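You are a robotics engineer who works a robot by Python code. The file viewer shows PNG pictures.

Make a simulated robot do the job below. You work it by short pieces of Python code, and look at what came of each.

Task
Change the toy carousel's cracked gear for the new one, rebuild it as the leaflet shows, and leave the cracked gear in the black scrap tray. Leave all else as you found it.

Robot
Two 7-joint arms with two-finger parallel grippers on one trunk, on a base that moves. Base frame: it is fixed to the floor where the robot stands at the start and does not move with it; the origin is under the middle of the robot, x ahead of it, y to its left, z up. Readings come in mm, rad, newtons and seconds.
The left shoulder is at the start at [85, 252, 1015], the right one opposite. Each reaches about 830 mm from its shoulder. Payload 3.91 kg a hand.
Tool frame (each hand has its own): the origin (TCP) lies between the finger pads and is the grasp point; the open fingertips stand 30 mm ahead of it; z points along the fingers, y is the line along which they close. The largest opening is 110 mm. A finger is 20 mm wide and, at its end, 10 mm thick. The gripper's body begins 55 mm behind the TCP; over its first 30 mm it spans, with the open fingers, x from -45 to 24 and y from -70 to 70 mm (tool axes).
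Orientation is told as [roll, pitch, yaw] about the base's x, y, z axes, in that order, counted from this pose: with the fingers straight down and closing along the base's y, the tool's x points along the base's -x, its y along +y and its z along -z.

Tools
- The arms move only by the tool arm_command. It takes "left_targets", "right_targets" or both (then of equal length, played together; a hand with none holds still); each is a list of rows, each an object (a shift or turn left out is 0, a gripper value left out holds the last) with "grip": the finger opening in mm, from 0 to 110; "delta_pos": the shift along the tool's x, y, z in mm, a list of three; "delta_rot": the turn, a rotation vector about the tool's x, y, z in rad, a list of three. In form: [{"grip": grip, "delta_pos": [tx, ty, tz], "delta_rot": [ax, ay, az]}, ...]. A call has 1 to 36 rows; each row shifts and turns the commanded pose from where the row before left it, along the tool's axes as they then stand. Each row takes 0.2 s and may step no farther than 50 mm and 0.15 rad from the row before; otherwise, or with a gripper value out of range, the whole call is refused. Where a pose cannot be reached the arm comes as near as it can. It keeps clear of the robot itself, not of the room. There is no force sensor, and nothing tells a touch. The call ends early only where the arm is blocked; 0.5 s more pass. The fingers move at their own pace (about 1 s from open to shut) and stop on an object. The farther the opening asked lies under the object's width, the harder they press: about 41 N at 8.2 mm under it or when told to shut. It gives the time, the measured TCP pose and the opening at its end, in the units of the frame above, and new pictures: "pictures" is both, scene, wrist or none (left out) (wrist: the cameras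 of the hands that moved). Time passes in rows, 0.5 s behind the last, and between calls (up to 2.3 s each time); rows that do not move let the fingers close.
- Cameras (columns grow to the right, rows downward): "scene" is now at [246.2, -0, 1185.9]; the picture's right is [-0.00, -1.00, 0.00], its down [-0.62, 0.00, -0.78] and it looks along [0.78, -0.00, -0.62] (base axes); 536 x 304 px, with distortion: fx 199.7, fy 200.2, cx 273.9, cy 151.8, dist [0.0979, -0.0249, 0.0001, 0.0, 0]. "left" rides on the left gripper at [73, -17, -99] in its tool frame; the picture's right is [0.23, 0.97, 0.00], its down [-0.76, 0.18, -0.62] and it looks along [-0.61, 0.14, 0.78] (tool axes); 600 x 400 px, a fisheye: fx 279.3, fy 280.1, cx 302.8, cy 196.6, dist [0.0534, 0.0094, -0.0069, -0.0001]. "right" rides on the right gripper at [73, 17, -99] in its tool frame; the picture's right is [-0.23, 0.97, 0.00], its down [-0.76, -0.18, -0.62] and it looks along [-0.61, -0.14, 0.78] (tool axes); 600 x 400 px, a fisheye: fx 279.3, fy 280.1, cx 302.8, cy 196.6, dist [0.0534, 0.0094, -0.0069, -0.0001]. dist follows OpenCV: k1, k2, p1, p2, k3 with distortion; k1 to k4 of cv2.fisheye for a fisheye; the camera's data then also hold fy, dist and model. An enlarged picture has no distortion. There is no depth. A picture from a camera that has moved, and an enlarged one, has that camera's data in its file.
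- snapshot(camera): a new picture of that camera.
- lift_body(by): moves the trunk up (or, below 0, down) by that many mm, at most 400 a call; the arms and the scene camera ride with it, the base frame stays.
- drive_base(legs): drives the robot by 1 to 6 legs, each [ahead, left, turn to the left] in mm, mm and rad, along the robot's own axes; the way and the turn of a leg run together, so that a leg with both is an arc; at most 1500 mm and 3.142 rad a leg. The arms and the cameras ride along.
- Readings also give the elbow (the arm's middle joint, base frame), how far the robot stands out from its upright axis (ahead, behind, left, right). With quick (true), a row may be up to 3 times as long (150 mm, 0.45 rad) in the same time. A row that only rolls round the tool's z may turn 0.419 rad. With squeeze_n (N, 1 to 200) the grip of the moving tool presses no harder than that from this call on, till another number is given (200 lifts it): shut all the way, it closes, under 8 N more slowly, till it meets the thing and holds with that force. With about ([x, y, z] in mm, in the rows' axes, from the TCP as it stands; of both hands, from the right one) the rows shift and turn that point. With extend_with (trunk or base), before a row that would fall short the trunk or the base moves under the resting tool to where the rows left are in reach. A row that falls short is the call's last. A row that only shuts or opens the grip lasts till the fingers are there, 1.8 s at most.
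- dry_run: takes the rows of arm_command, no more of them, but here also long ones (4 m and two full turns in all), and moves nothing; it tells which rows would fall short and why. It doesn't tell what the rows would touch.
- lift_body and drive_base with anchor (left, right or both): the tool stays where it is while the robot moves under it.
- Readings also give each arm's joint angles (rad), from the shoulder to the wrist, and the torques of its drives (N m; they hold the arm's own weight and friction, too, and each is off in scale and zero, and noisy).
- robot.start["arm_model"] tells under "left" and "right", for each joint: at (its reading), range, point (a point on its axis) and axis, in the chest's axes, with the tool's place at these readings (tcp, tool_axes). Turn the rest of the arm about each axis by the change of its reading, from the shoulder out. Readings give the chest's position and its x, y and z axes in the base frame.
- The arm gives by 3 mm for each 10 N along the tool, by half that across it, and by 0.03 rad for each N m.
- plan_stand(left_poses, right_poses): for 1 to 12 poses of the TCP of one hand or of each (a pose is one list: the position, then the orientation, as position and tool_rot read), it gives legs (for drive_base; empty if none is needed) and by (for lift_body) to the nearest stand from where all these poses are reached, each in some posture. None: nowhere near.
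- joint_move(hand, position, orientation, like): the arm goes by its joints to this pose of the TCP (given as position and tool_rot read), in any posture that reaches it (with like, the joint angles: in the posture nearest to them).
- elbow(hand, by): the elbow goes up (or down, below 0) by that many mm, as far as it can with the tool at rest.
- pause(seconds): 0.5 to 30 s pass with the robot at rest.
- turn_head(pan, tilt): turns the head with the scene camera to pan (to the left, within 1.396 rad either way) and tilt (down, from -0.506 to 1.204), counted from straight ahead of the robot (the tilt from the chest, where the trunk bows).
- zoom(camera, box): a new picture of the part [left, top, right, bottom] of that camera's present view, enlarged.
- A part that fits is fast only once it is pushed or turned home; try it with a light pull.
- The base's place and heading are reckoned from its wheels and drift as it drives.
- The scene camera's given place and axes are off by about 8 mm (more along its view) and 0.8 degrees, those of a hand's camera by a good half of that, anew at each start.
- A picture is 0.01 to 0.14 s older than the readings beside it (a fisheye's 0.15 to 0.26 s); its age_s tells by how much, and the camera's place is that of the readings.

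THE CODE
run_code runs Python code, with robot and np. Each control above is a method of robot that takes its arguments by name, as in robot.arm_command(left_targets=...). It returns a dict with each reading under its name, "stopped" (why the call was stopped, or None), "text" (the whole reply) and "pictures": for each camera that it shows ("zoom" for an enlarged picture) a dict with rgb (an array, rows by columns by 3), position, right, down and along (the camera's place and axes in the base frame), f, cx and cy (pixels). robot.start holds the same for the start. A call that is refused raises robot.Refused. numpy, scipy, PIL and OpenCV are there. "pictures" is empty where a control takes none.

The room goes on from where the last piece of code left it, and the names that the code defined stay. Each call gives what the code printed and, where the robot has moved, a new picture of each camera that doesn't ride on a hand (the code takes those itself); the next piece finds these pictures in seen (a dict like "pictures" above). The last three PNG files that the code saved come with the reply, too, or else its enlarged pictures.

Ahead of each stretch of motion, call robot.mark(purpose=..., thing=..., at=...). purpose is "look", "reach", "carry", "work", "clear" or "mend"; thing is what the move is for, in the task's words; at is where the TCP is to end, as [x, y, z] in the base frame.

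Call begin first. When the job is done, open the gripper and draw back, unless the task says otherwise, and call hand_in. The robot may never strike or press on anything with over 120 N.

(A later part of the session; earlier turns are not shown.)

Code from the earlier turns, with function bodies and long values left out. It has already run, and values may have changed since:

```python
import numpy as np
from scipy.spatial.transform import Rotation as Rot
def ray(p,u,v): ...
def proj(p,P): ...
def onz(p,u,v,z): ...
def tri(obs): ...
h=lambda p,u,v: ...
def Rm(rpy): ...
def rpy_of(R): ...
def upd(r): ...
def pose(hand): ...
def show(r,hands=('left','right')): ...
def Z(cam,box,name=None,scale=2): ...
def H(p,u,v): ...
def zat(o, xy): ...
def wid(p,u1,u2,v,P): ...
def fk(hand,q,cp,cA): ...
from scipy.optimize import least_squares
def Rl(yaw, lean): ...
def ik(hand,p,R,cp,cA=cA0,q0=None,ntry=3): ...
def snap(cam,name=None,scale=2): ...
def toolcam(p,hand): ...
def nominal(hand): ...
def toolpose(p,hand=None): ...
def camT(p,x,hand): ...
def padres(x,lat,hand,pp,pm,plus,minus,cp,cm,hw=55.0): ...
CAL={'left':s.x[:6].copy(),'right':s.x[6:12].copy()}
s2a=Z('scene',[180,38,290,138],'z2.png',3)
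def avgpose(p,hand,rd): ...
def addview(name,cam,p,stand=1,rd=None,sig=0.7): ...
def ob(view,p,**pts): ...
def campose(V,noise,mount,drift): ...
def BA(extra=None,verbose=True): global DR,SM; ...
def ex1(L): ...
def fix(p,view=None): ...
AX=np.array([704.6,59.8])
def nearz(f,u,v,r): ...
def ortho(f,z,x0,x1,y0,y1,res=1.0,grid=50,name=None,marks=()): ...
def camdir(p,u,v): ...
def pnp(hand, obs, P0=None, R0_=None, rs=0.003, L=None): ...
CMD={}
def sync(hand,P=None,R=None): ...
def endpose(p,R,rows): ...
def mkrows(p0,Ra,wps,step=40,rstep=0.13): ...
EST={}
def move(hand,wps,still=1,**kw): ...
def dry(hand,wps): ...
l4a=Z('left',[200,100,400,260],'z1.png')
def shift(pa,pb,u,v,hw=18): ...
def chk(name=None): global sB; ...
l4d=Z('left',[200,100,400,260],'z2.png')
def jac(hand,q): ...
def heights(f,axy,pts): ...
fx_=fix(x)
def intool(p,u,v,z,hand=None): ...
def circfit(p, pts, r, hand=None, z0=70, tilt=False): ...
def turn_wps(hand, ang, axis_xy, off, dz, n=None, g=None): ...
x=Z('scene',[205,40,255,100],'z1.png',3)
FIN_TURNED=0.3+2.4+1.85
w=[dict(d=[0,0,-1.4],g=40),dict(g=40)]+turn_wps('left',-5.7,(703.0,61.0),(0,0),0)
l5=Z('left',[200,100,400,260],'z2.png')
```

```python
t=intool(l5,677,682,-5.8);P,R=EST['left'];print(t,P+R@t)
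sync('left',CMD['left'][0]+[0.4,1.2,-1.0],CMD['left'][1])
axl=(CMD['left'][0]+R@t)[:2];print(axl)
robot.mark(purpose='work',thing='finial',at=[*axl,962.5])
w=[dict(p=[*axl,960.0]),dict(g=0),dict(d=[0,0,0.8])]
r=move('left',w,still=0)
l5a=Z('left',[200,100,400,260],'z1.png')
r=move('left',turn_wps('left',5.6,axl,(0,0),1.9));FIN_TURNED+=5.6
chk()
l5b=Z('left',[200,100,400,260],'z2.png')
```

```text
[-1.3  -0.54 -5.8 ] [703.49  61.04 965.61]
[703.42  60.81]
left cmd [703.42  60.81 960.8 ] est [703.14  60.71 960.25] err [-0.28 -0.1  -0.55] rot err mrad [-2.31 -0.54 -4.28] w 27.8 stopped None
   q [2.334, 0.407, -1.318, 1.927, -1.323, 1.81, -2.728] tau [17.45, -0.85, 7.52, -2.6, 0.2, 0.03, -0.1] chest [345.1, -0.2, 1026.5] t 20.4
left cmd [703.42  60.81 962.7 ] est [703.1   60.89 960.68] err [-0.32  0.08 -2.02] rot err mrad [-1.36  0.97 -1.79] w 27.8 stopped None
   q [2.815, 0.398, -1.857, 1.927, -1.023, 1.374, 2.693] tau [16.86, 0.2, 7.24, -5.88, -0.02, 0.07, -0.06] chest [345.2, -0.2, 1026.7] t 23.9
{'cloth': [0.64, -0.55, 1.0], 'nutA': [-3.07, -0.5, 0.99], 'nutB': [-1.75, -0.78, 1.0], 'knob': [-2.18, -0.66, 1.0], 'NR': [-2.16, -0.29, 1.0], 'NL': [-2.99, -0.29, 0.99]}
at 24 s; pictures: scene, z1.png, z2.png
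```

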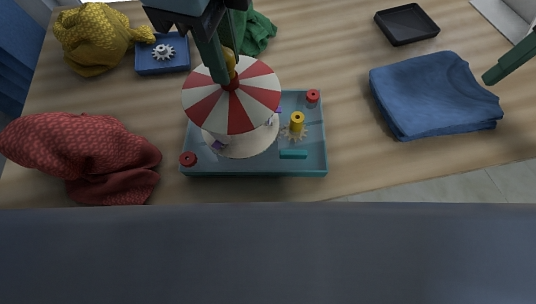

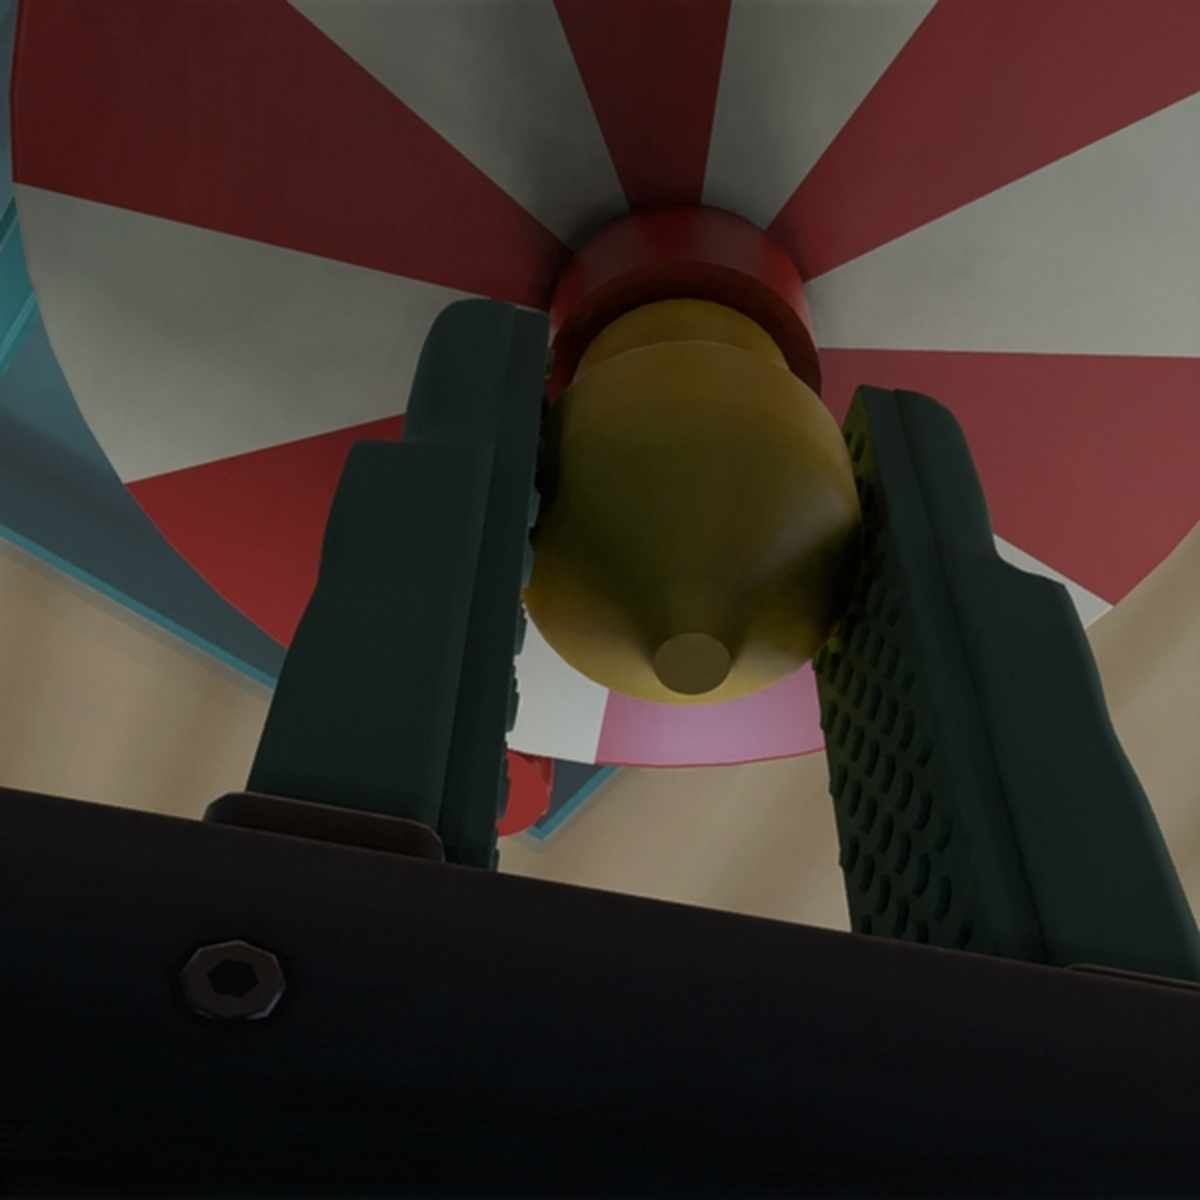

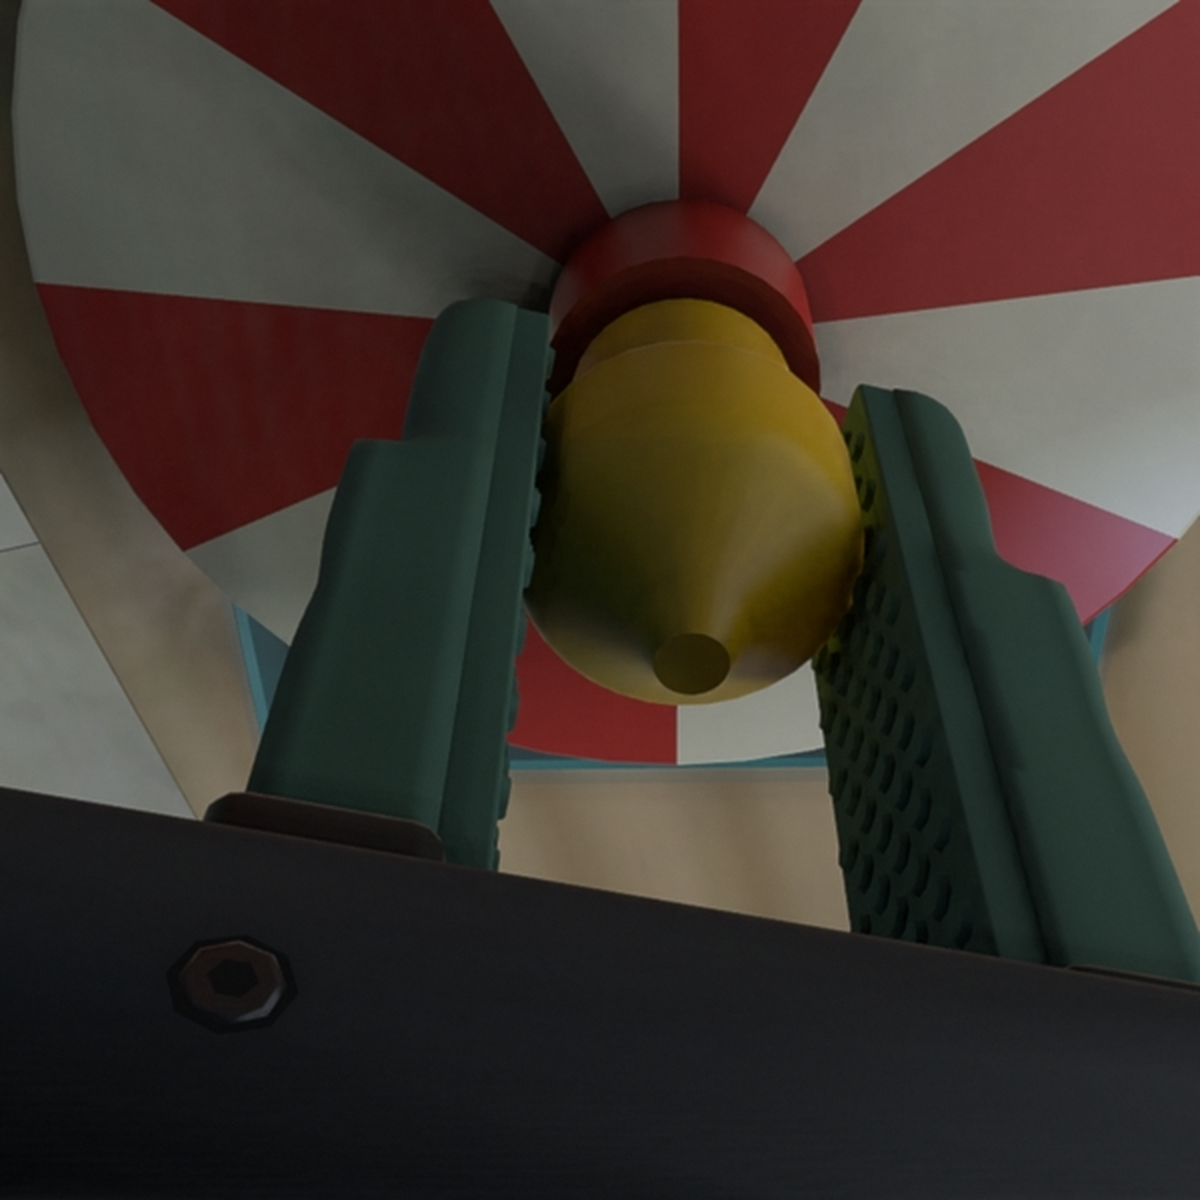

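```python
def restroke(hand,axis,z,back,gopen):
    p,R=CMD[hand]
    w=[dict(d=[0,0,z-p[2]],g=gopen),dict(g=gopen)]+turn_wps(hand,back,axis,(0,0),0)
    for x_ in w[2:]: x_['p'][2]=z
    return move(hand,w+[dict(n=1),dict(g=0)],still=0)
robot.mark(purpose='work',thing='finial',at=[*axl,965])
r=restroke('left',axl,961.6,-5.6,40)
l6a=Z('left',[200,100,400,260],'z1.png')
r=move('left',[dict(d=[0,0,0.9])]+turn_wps('left',5.6,axl,(0,0),2.6));FIN_TURNED+=5.6
chk()
l6b=Z('left',[200,100,400,260],'z2.png')
```

```text
left cmd [703.42  60.81 961.6 ] est [703.89  61.07 961.07] err [ 0.47  0.26 -0.53] rot err mrad [-3.39 -0.22 -2.57] w 27.8 stopped None
   q [2.356, 0.412, -1.342, 1.925, -1.309, 1.787, -2.735] tau [17.89, -1.75, 6.69, -1.81, 0.3, 0.02, 0.03] chest [345.1, -0.2, 1026.9] t 28.1
left cmd [703.42  60.81 964.2 ] est [702.97  60.78 962.73] err [-0.45 -0.03 -1.47] rot err mrad [-1.32  5.46  0.5 ] w 27.6 stopped None
   q [2.808, 0.403, -1.848, 1.923, -1.023, 1.382, 2.693] tau [18.63, 1.32, 6.97, -6.18, -0.62, 0.31, 0.0] chest [345.0, -0.6, 1026.5] t 31.5
{'cloth': [0.34, -0.78, 1.0], 'nutA': [-3.47, -0.74, 0.99], 'nutB': [-2.2, -1.01, 1.0], 'knob': [-2.63, -0.93, 0.99], 'NR': [-2.51, -0.44, 1.0], 'NL': [-3.42, -0.47, 0.99]}
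at 32 s; pictures: scene, z1.png, z2.png
```

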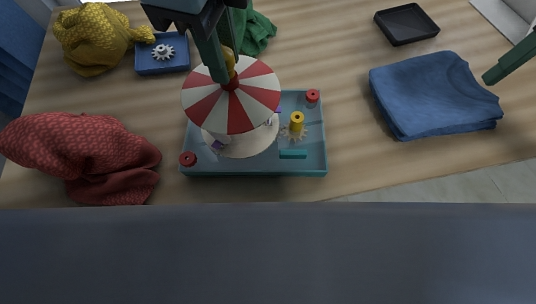

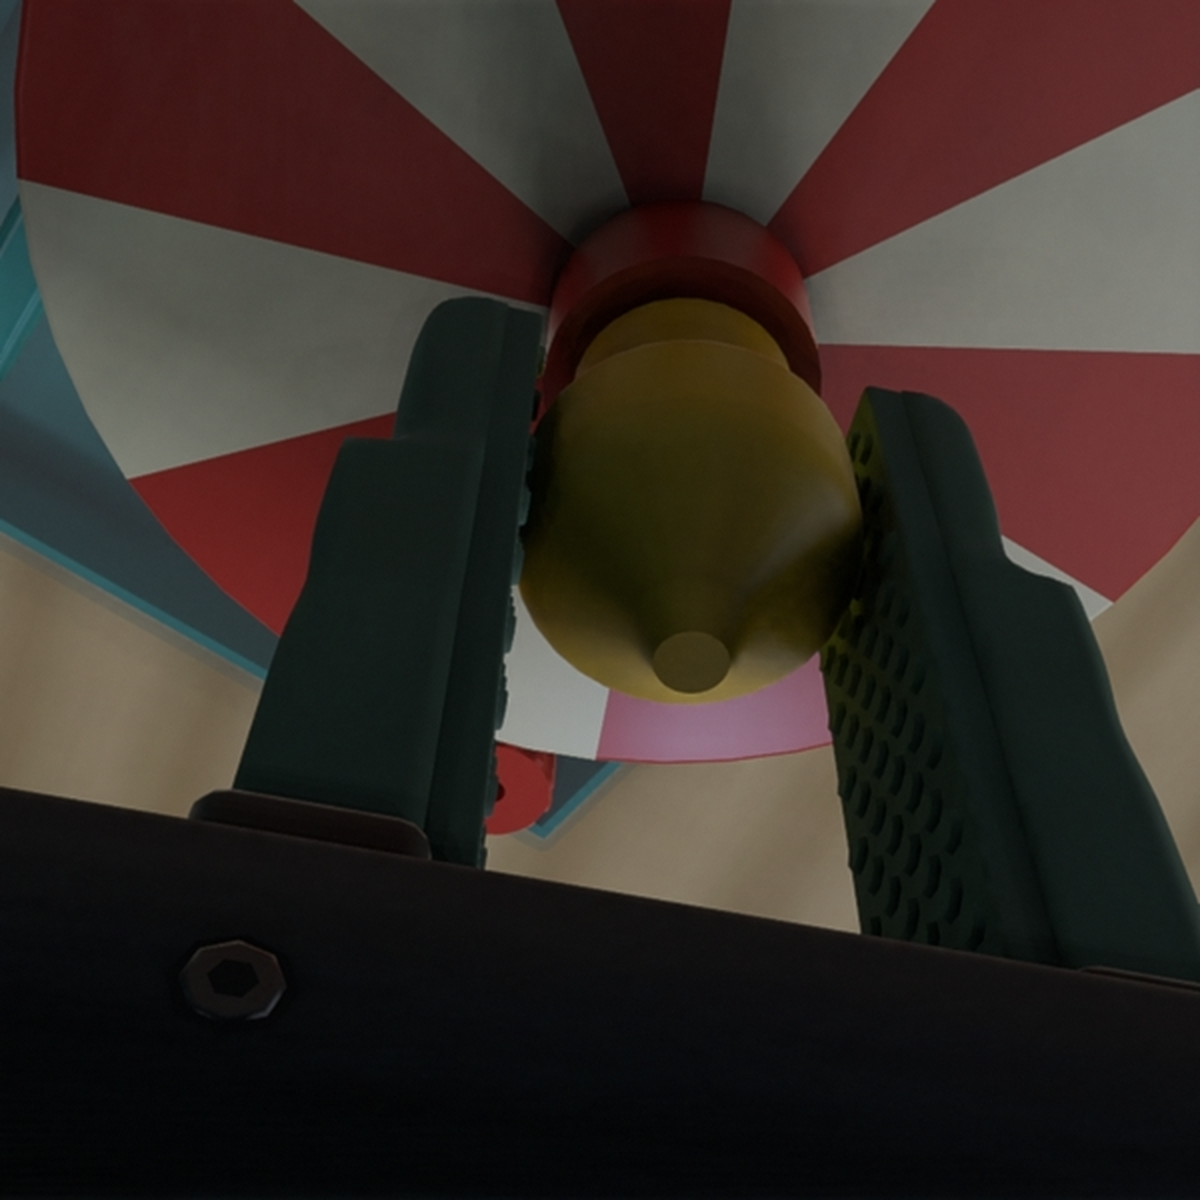

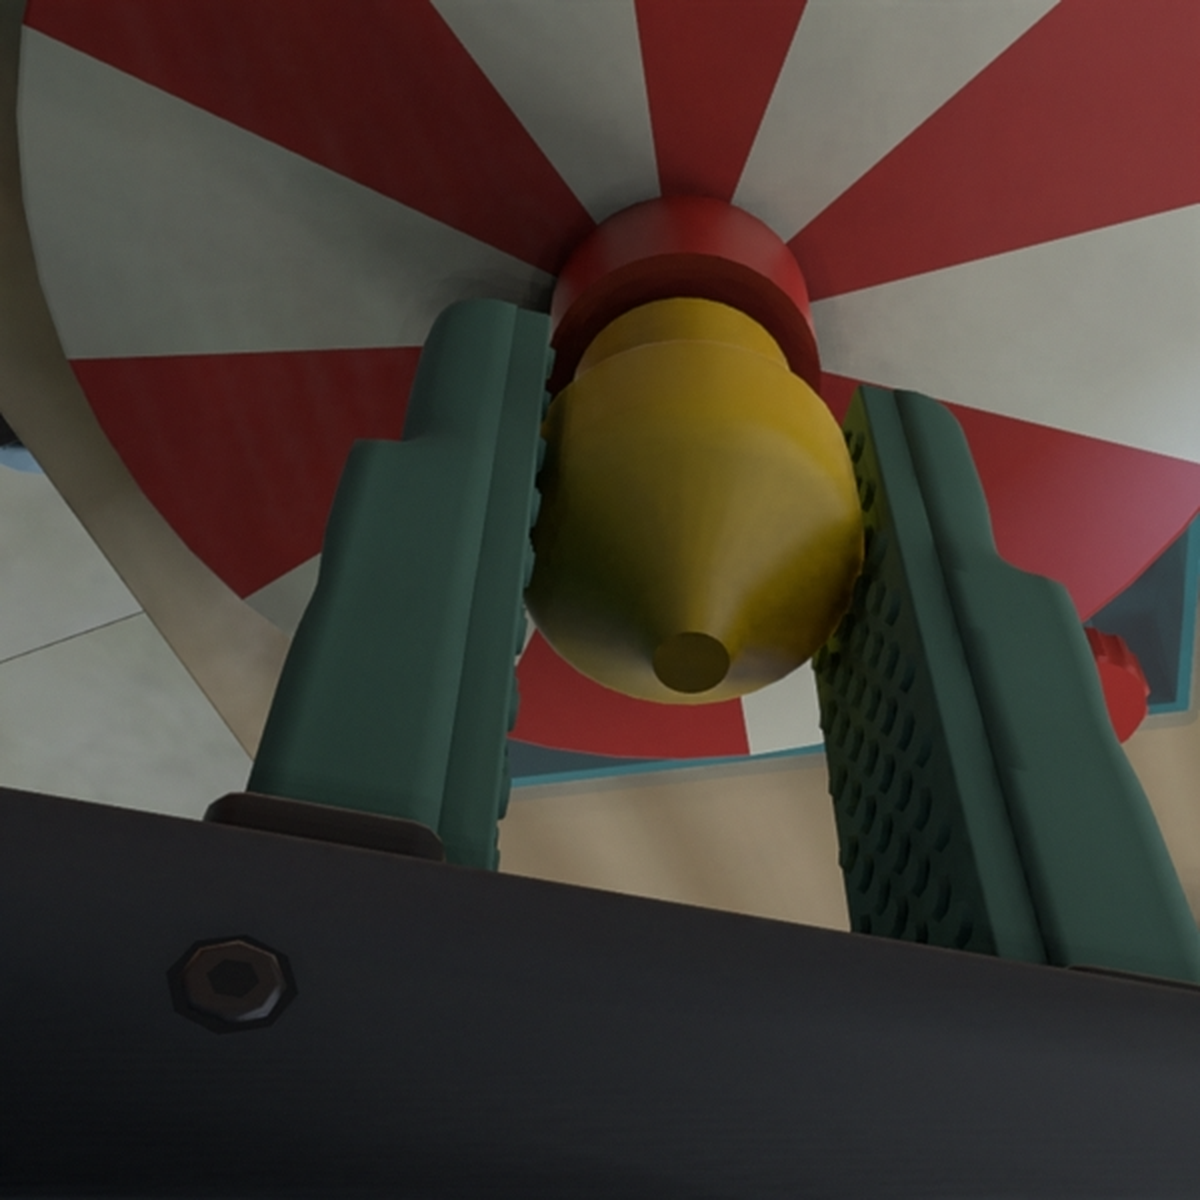

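```python
def edge_row(p,u,v0,v1,ch=1):
    a=p['rgb'].astype(float);s=p.get('scale',2);c=a[int(v0/s):int(v1/s),int(u/s)-3:int(u/s)+4,ch].mean(1);g=np.abs(np.diff(c));i=g.argmax();lo=max(i-2,0);ww=g[lo:i+3]
    return round(((np.arange(lo,lo+len(ww))*ww).sum()/ww.sum()+0.5+int(v0/s)+0.5)*s-0.5,1)
r=move('left',[dict(d=[0,0,1.7])],still=2)
chk()
l6c=Z('left',[200,100,400,260],'z2.png')
print([edge_row(p,620,730,790,0) for p in(l5b,l6b,l6c)])
```

```text
left cmd [703.42  60.81 965.9 ] est [702.97  60.78 962.74] err [-0.45 -0.03 -3.16] rot err mrad [-1.62  4.32  0.28] w 27.6 stopped None
   q [2.773, 0.408, -1.817, 1.925, -1.049, 1.405, 2.71] tau [19.33, 1.17, 8.56, -6.83, -0.16, 0.26, -0.12] chest [344.3, 0.4, 1027.4] t 32.2
{'cloth': [-0.09, 0.32, 1.0], 'nutA': [-2.21, -0.22, 0.99], 'nutB': [-2.19, 0.15, 1.0], 'knob': [-2.48, 0.04, 1.0], 'NR': [-2.69, -0.05, 1.0], 'NL': [-2.12, -0.08, 0.99]}
[np.float64(766.7), np.float64(757.8), np.float64(762.7)]
at 32 s; pictures: scene, z2.png
```

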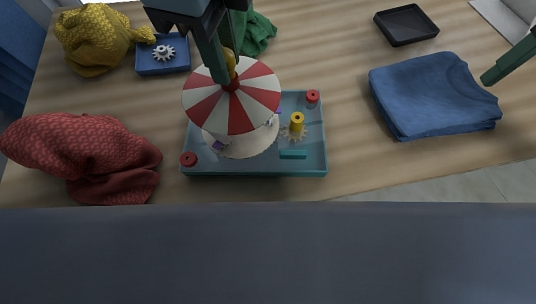

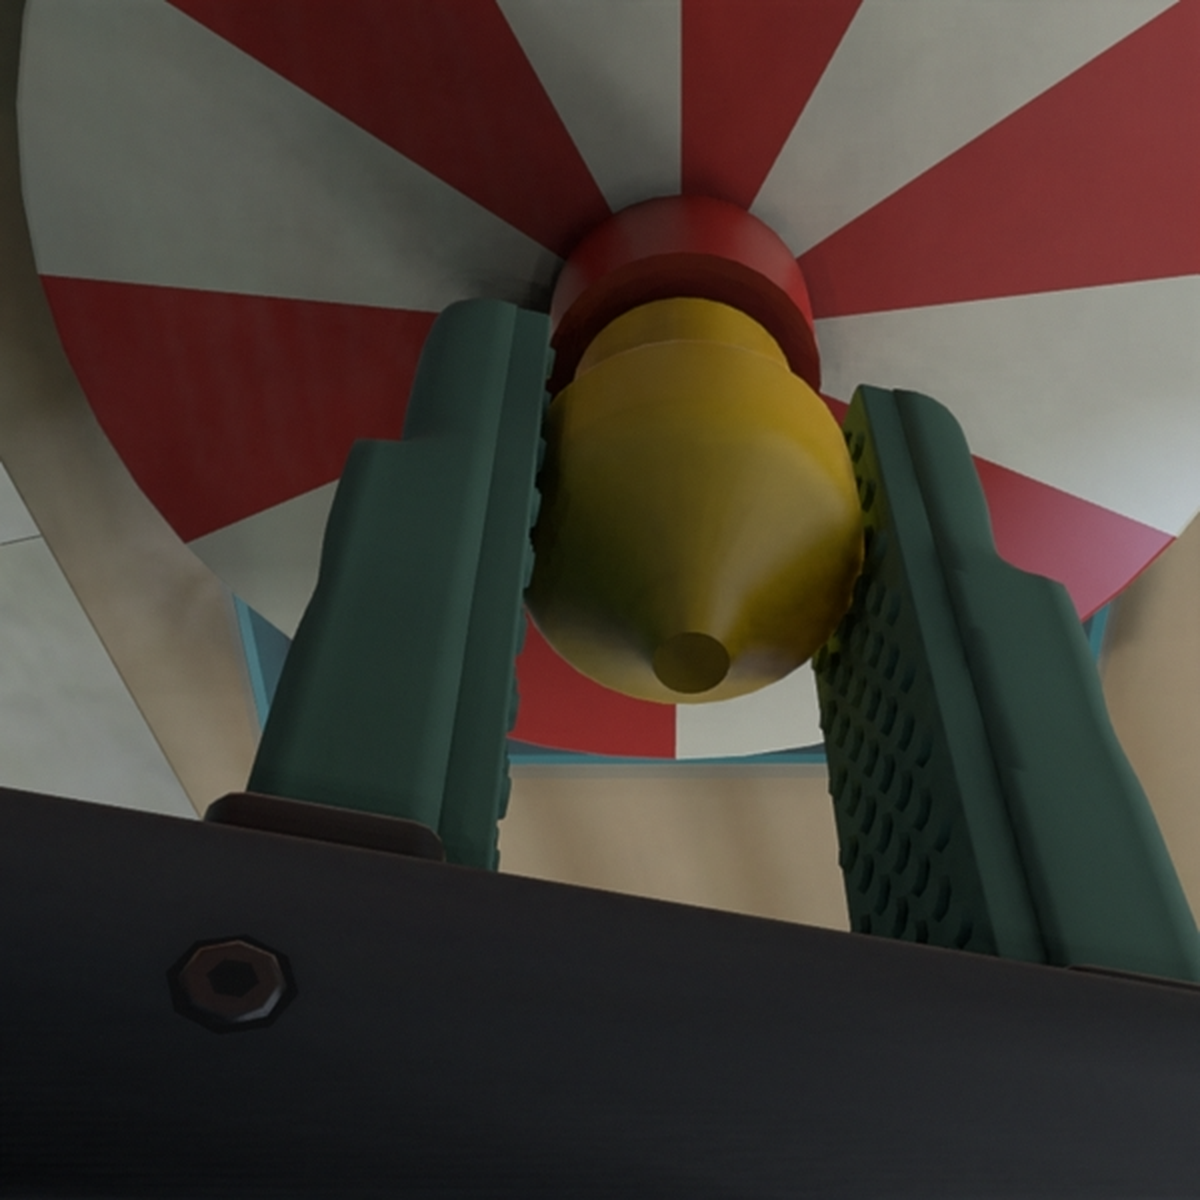

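```python
robot.mark(purpose='work',thing='finial',at=[*axl,966.7])
r=restroke('left',axl,962.9,-5.6,40)
r=move('left',turn_wps('left',5.6,axl,(0,0),3.8),still=2);FIN_TURNED+=5.6
chk()
l7=Z('left',[200,100,400,260],'z2.png')
```

```text
left cmd [703.42  60.81 962.9 ] est [703.34  61.39 962.69] err [-0.08  0.58 -0.21] rot err mrad [-1.29 -0.81 -1.05] w 27.9 stopped None
   q [2.354, 0.412, -1.342, 1.927, -1.309, 1.789, -2.731] tau [17.77, -0.94, 7.33, -2.29, 0.17, -0.03, 0.0] chest [345.2, -0.2, 1028.1] t 36.4
left cmd [703.42  60.81 966.7 ] est [704.19  61.41 963.56] err [ 0.77  0.6  -3.14] rot err mrad [-1.47  2.09 -1.75] w 27.8 stopped None
   q [2.819, 0.4, -1.862, 1.925, -1.018, 1.368, 2.686] tau [19.96, 0.84, 9.2, -7.41, -0.11, 0.18, -0.08] chest [344.3, -0.0, 1027.5] t 39.7
{'cloth': [-0.07, 0.4, 1.0], 'nutA': [-2.63, -0.88, 0.99], 'nutB': [-2.26, 0.15, 1.0], 'knob': [-2.71, -0.0, 1.0], 'NR': [-3.3, 0.05, 1.0], 'NL': [-2.53, -0.75, 0.99]}
at 40 s; pictures: scene, z2.png
```

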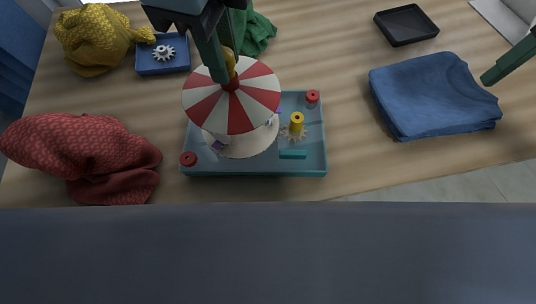

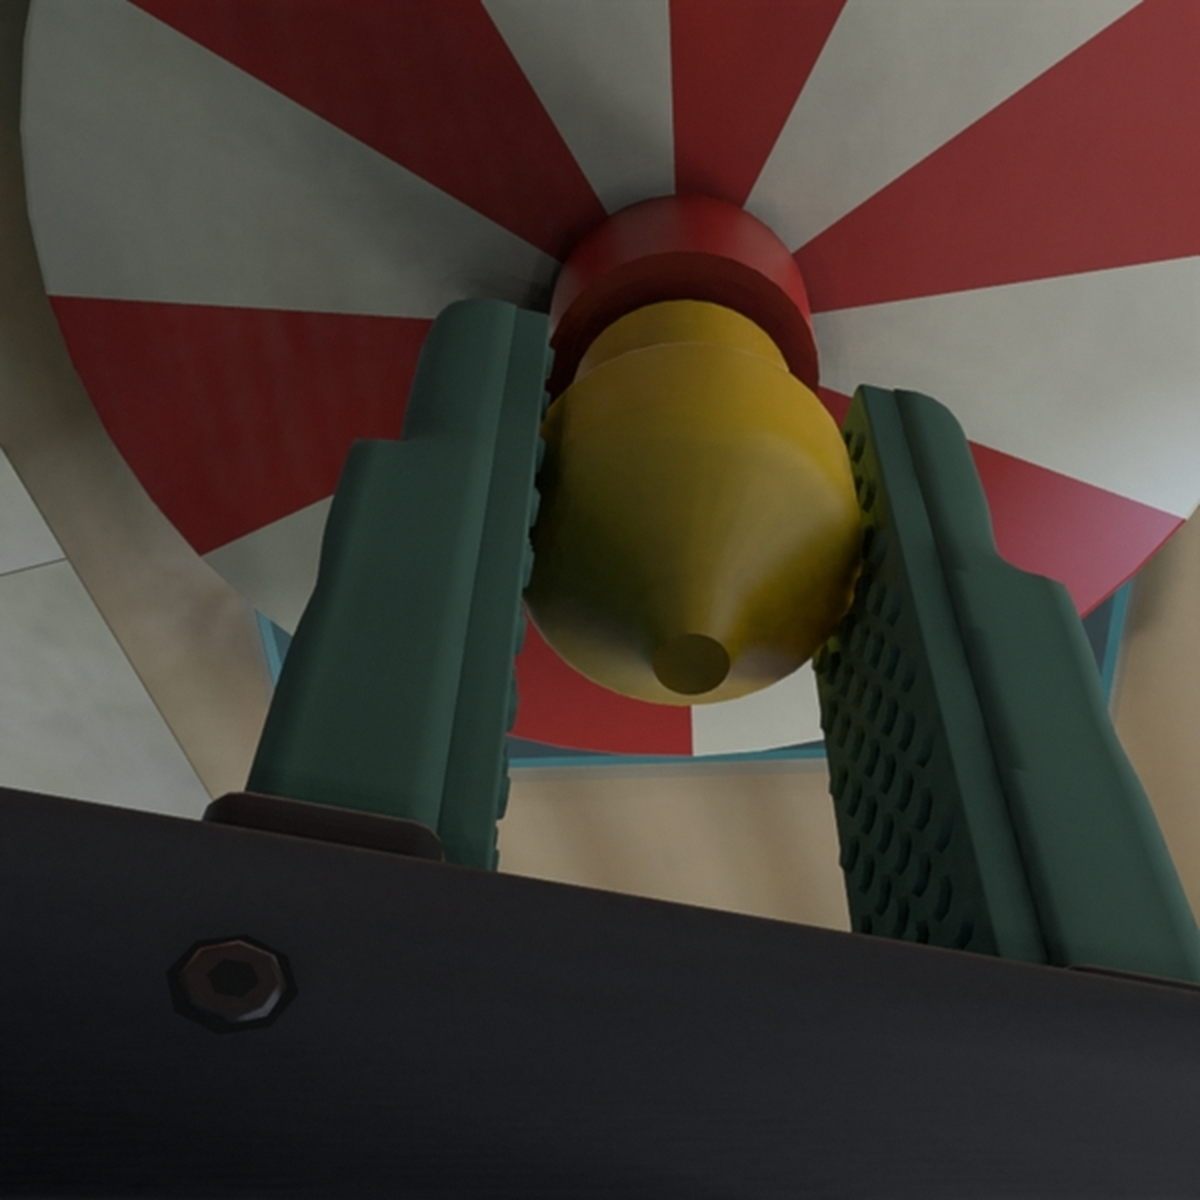

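```python
axl=axl+[0.2,0.3]
robot.mark(purpose='work',thing='finial',at=[*axl,967.5])
r=restroke('left',axl,964.0,-5.6,40)
l8a=Z('left',[200,100,400,260],'z1.png')
r=move('left',turn_wps('left',5.6,axl,(0,0),3.5),still=2);FIN_TURNED+=5.6
chk()
l8=Z('left',[200,100,400,260],'z2.png')
```

```text
left cmd [703.62  61.11 964.  ] est [704.15  61.46 964.09] err [0.53 0.35 0.09] rot err mrad [-3.45  2.81 -2.55] w 27.9 stopped None
   q [2.339, 0.412, -1.332, 1.925, -1.319, 1.796, -2.735] tau [17.69, -0.61, 7.43, -2.73, 0.08, 0.09, 0.02] chest [344.2, 0.7, 1029.2] t 43.9
left cmd [703.62  61.11 967.5 ] est [703.49  61.54 966.02] err [-0.14  0.43 -1.48] rot err mrad [-1.7  -1.4   0.63] w 27.9 stopped None
   q [2.822, 0.4, -1.855, 1.922, -1.014, 1.379, 2.688] tau [16.81, -0.33, 6.35, -4.85, 0.11, -0.05, 0.01] chest [344.7, 0.6, 1025.5] t 47.2
{'cloth': [0.43, -0.33, 1.0], 'nutA': [-3.17, -1.37, 0.99], 'nutB': [-1.96, -0.58, 1.0], 'knob': [-2.54, -0.72, 0.99], 'NR': [-2.86, -0.4, 1.0], 'NL': [-3.07, -1.25, 0.99]}
at 47 s; pictures: scene, z1.png, z2.png
```

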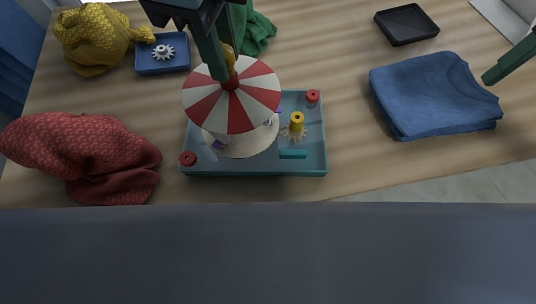

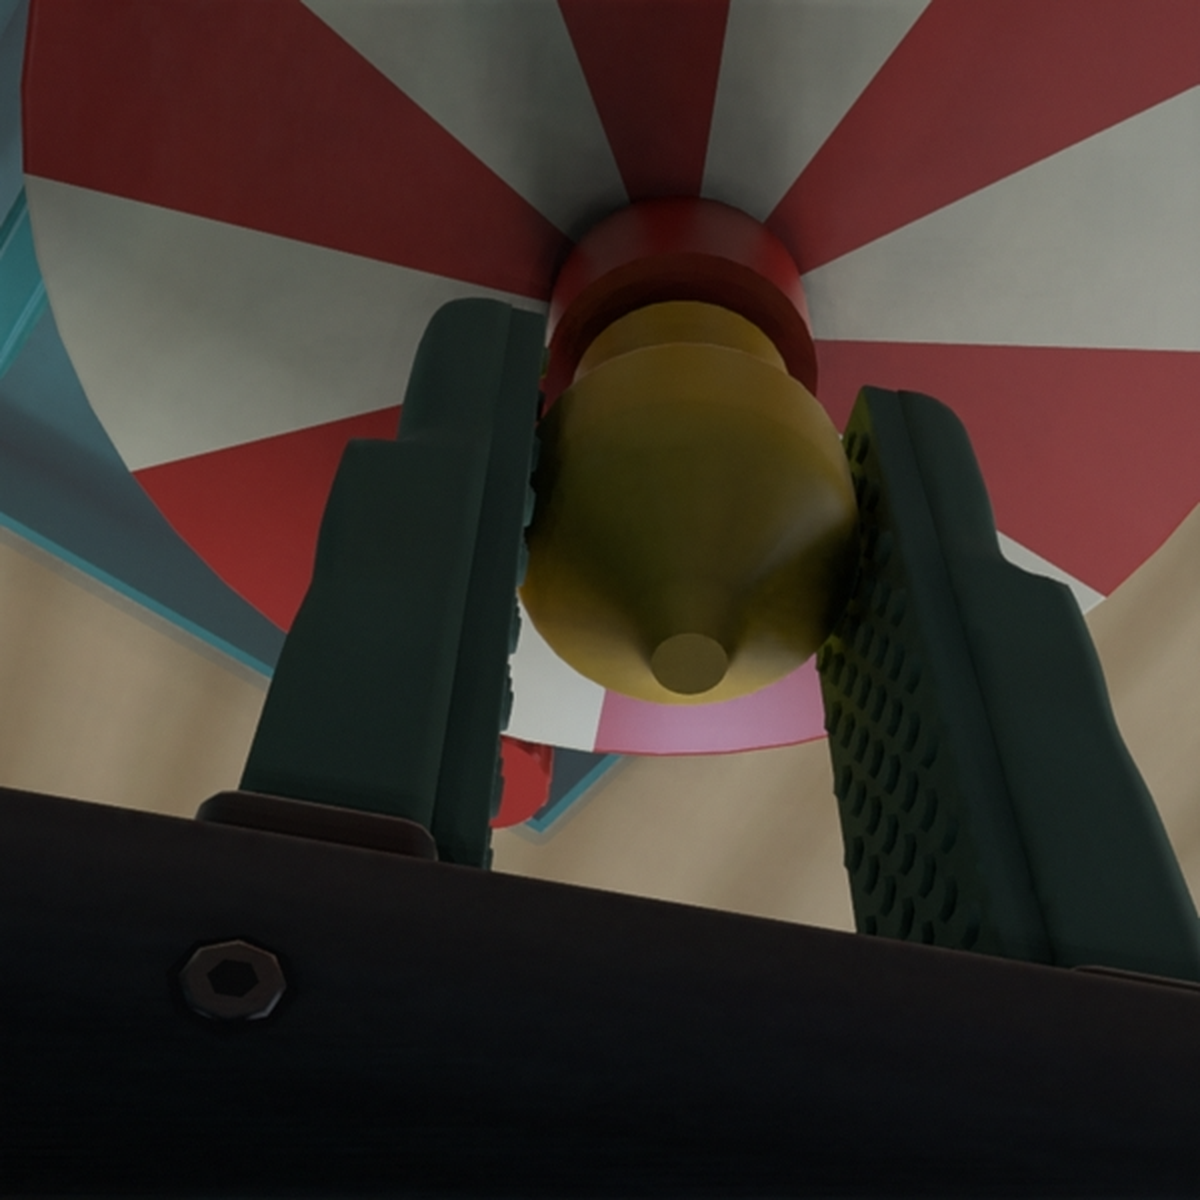

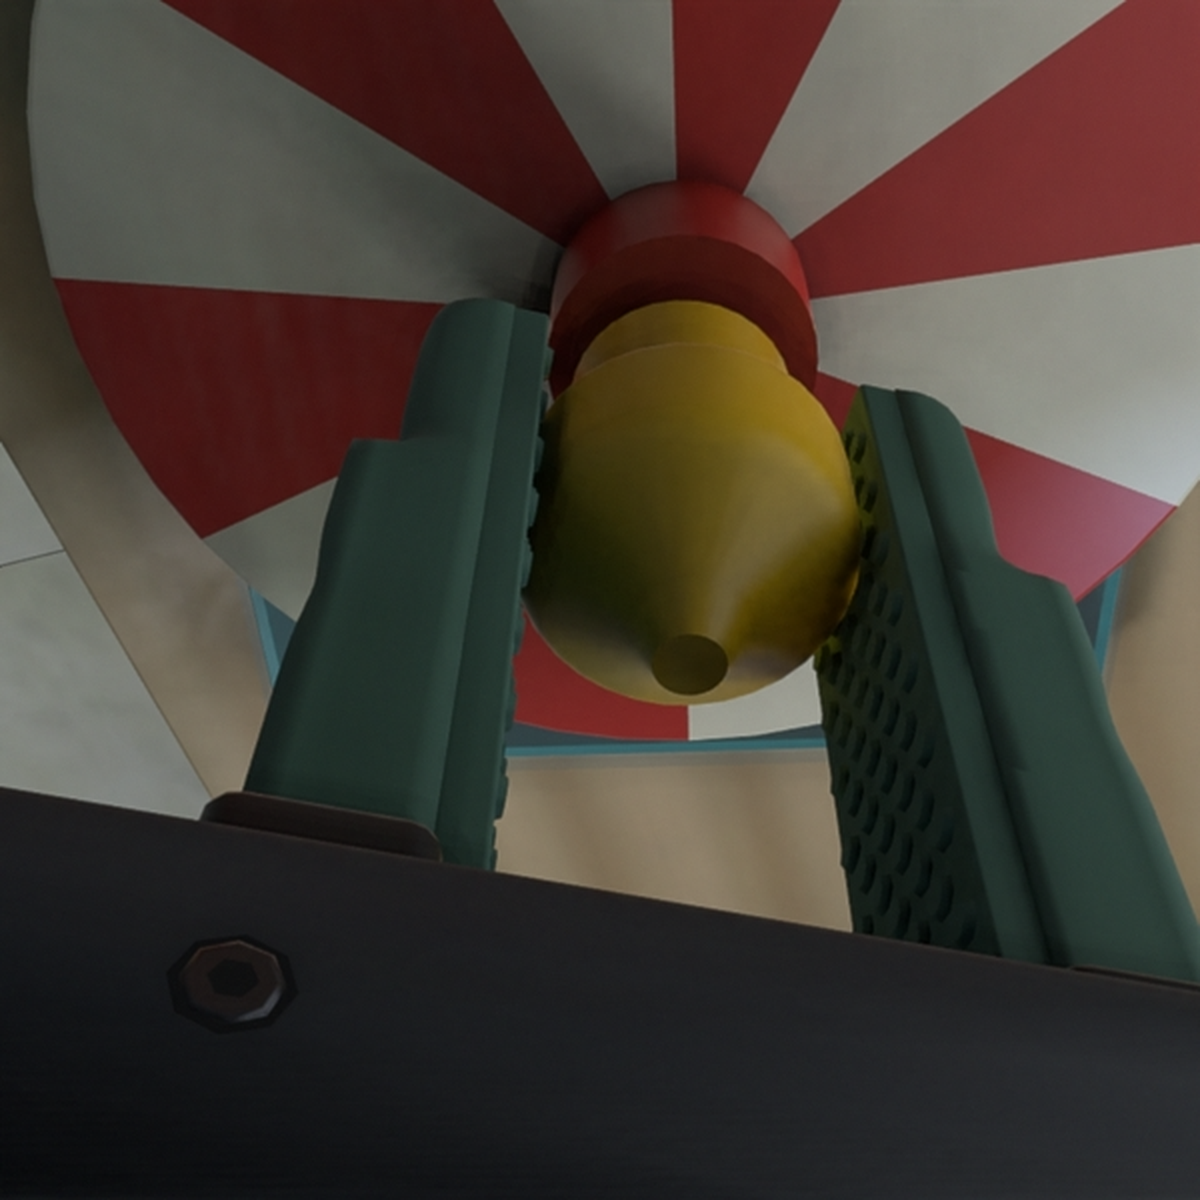

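```python
print(intool(l8,690,664,-5.5),FIN_TURNED)
FIN_AX=axl.copy();RW=CMD['left'][1].copy()
FIN_P=np.array([858,155,797.3])
w=[dict(d=[0,0,12],step=12),dict(d=[0,0,24]),dict(p=[760,95,1000]),dict(p=[835,140,930]),dict(p=FIN_P+[0,0,45]),dict(p=FIN_P+[0,0,8],step=20),dict(p=FIN_P,step=4)]
dry('left',w)
robot.mark(purpose='carry',thing='finial',at=FIN_P.tolist())
r=move('left',w,still=2)
l9=Z('left',[200,100,400,260],'z2.png')
s9=Z('scene',[190,50,290,130],'z1.png',3)
```

```text
[ 0.41  0.06 -5.5 ] 26.949999999999996
every row is in reach
left cmd [858.  155.  797.3] est [859.22 156.22 797.18] err [ 1.22  1.22 -0.12] rot err mrad [-1.89 -1.26 -2.43] w 27.9 stopped None
   q [2.267, 0.515, -1.794, 1.511, -1.482, 1.395, 2.285] tau [21.08, -1.2, 7.87, -1.67, 0.03, 0.07, -0.02] chest [344.4, 1.0, 1027.9] t 51.1
at 51 s; pictures: scene, z2.png, z1.png
```

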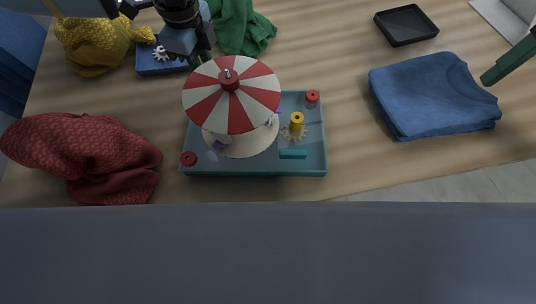

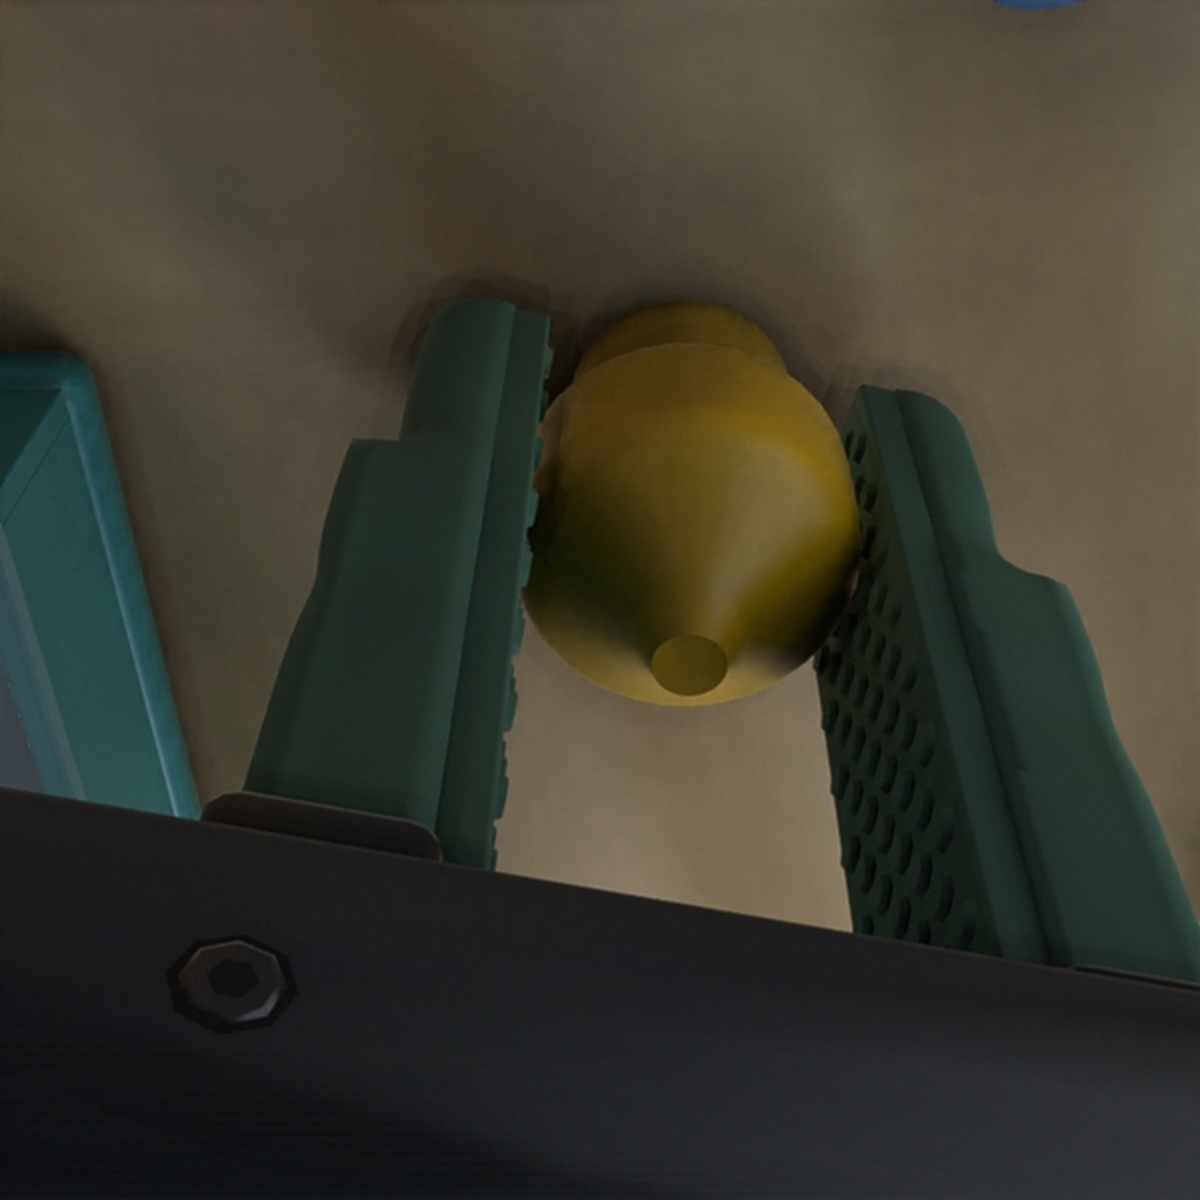

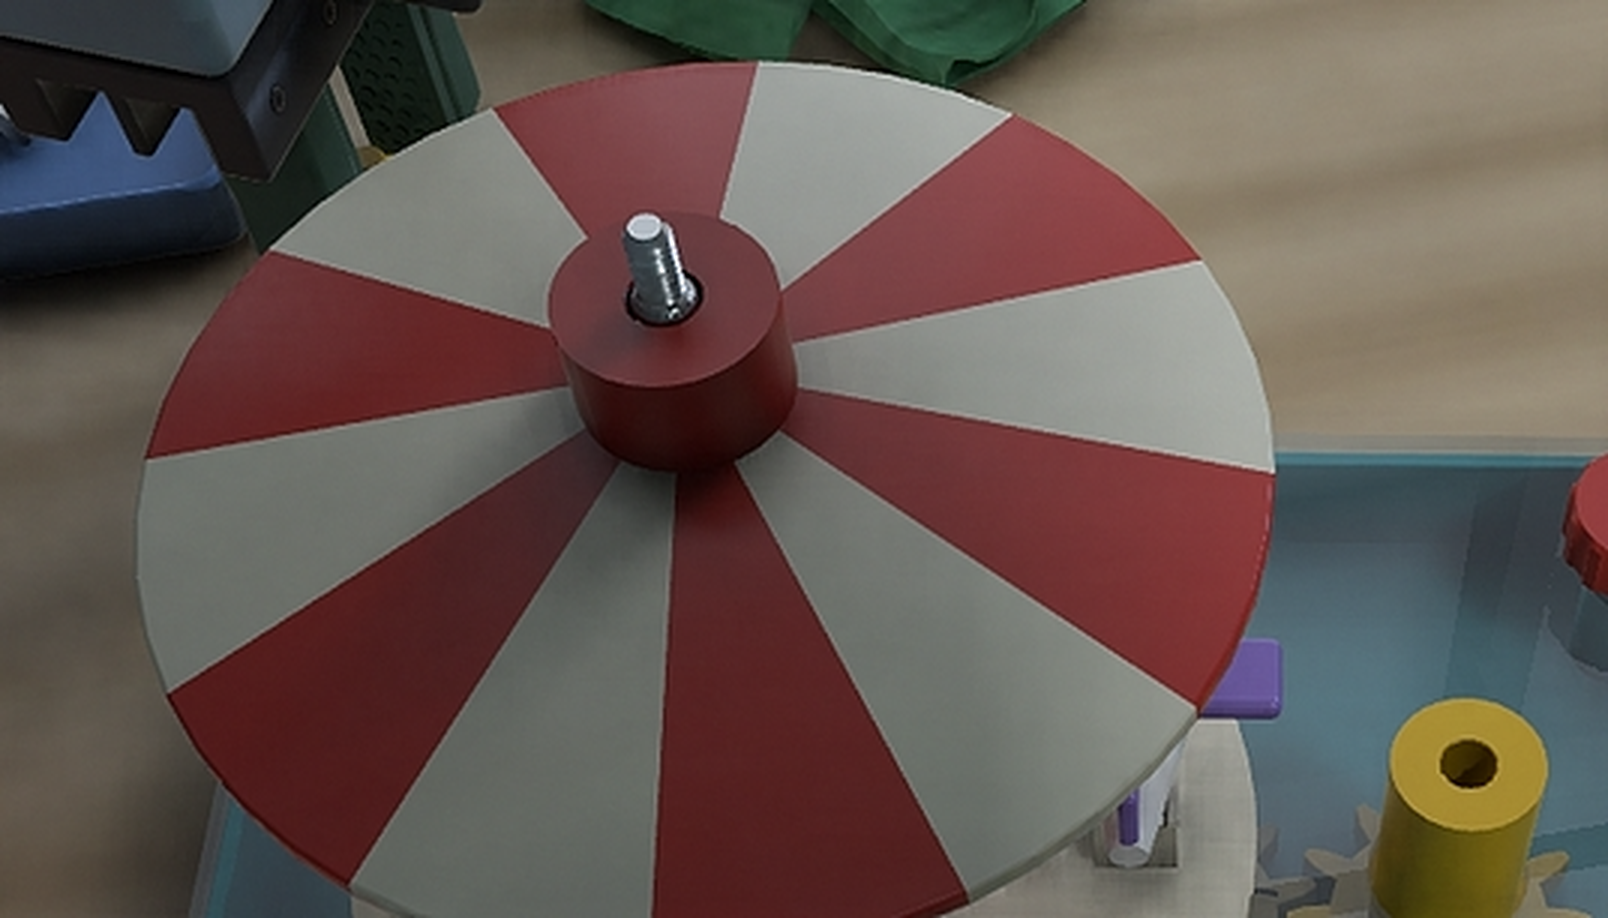

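```python
robot.mark(purpose='clear',thing='finial',at=(FIN_P+[0,0,60]).tolist())
r=move('left',[dict(g=42)],still=1)
l9b=Z('left',[200,100,400,260],'z1.png')
f9=fix(s9);print('tip',zat(H(f9,644,227),[704.8,62.3]),'hub',zat(H(f9,665,298),[704.8,62.3]))
robot.mark(purpose='reach',thing='canopy',at=[*axl,938.5])
w=[dict(d=[0,0,50],step=25),dict(p=[835,140,930]),dict(p=[770,100,985]),dict(p=[*axl,985]),dict(p=[*axl,950],step=20),dict(p=[*axl,938.5],step=8)]
r=move('left',w,still=1)
l10=Z('left',[200,100,400,260],'z2.png')
```

```text
left cmd [858.  155.  797.3] est [859.22 156.22 797.23] err [ 1.22  1.22 -0.07] rot err mrad [-1.89 -1.3  -2.44] w 42.0 stopped None
   q [2.267, 0.515, -1.794, 1.511, -1.482, 1.395, 2.285] tau [20.82, -0.88, 7.66, -1.72, 0.03, 0.02, -0.05] chest [344.4, 1.0, 1027.9] t 51.9
tip [704.76  62.46 932.15] hub [704.82  62.22 921.  ]
left cmd [703.62  61.11 938.5 ] est [702.93  59.98 936.95] err [-0.7  -1.13 -1.55] rot err mrad [-2.79 -0.66 -2.19] w 42.0 stopped None
   q [2.546, 0.435, -1.627, 1.953, -1.227, 1.538, 2.81] tau [16.95, -1.08, 7.11, -3.76, 0.04, 0.03, -0.03] chest [345.5, 1.4, 1027.6] t 55.1
at 55 s; pictures: scene, z1.png, z2.png
```

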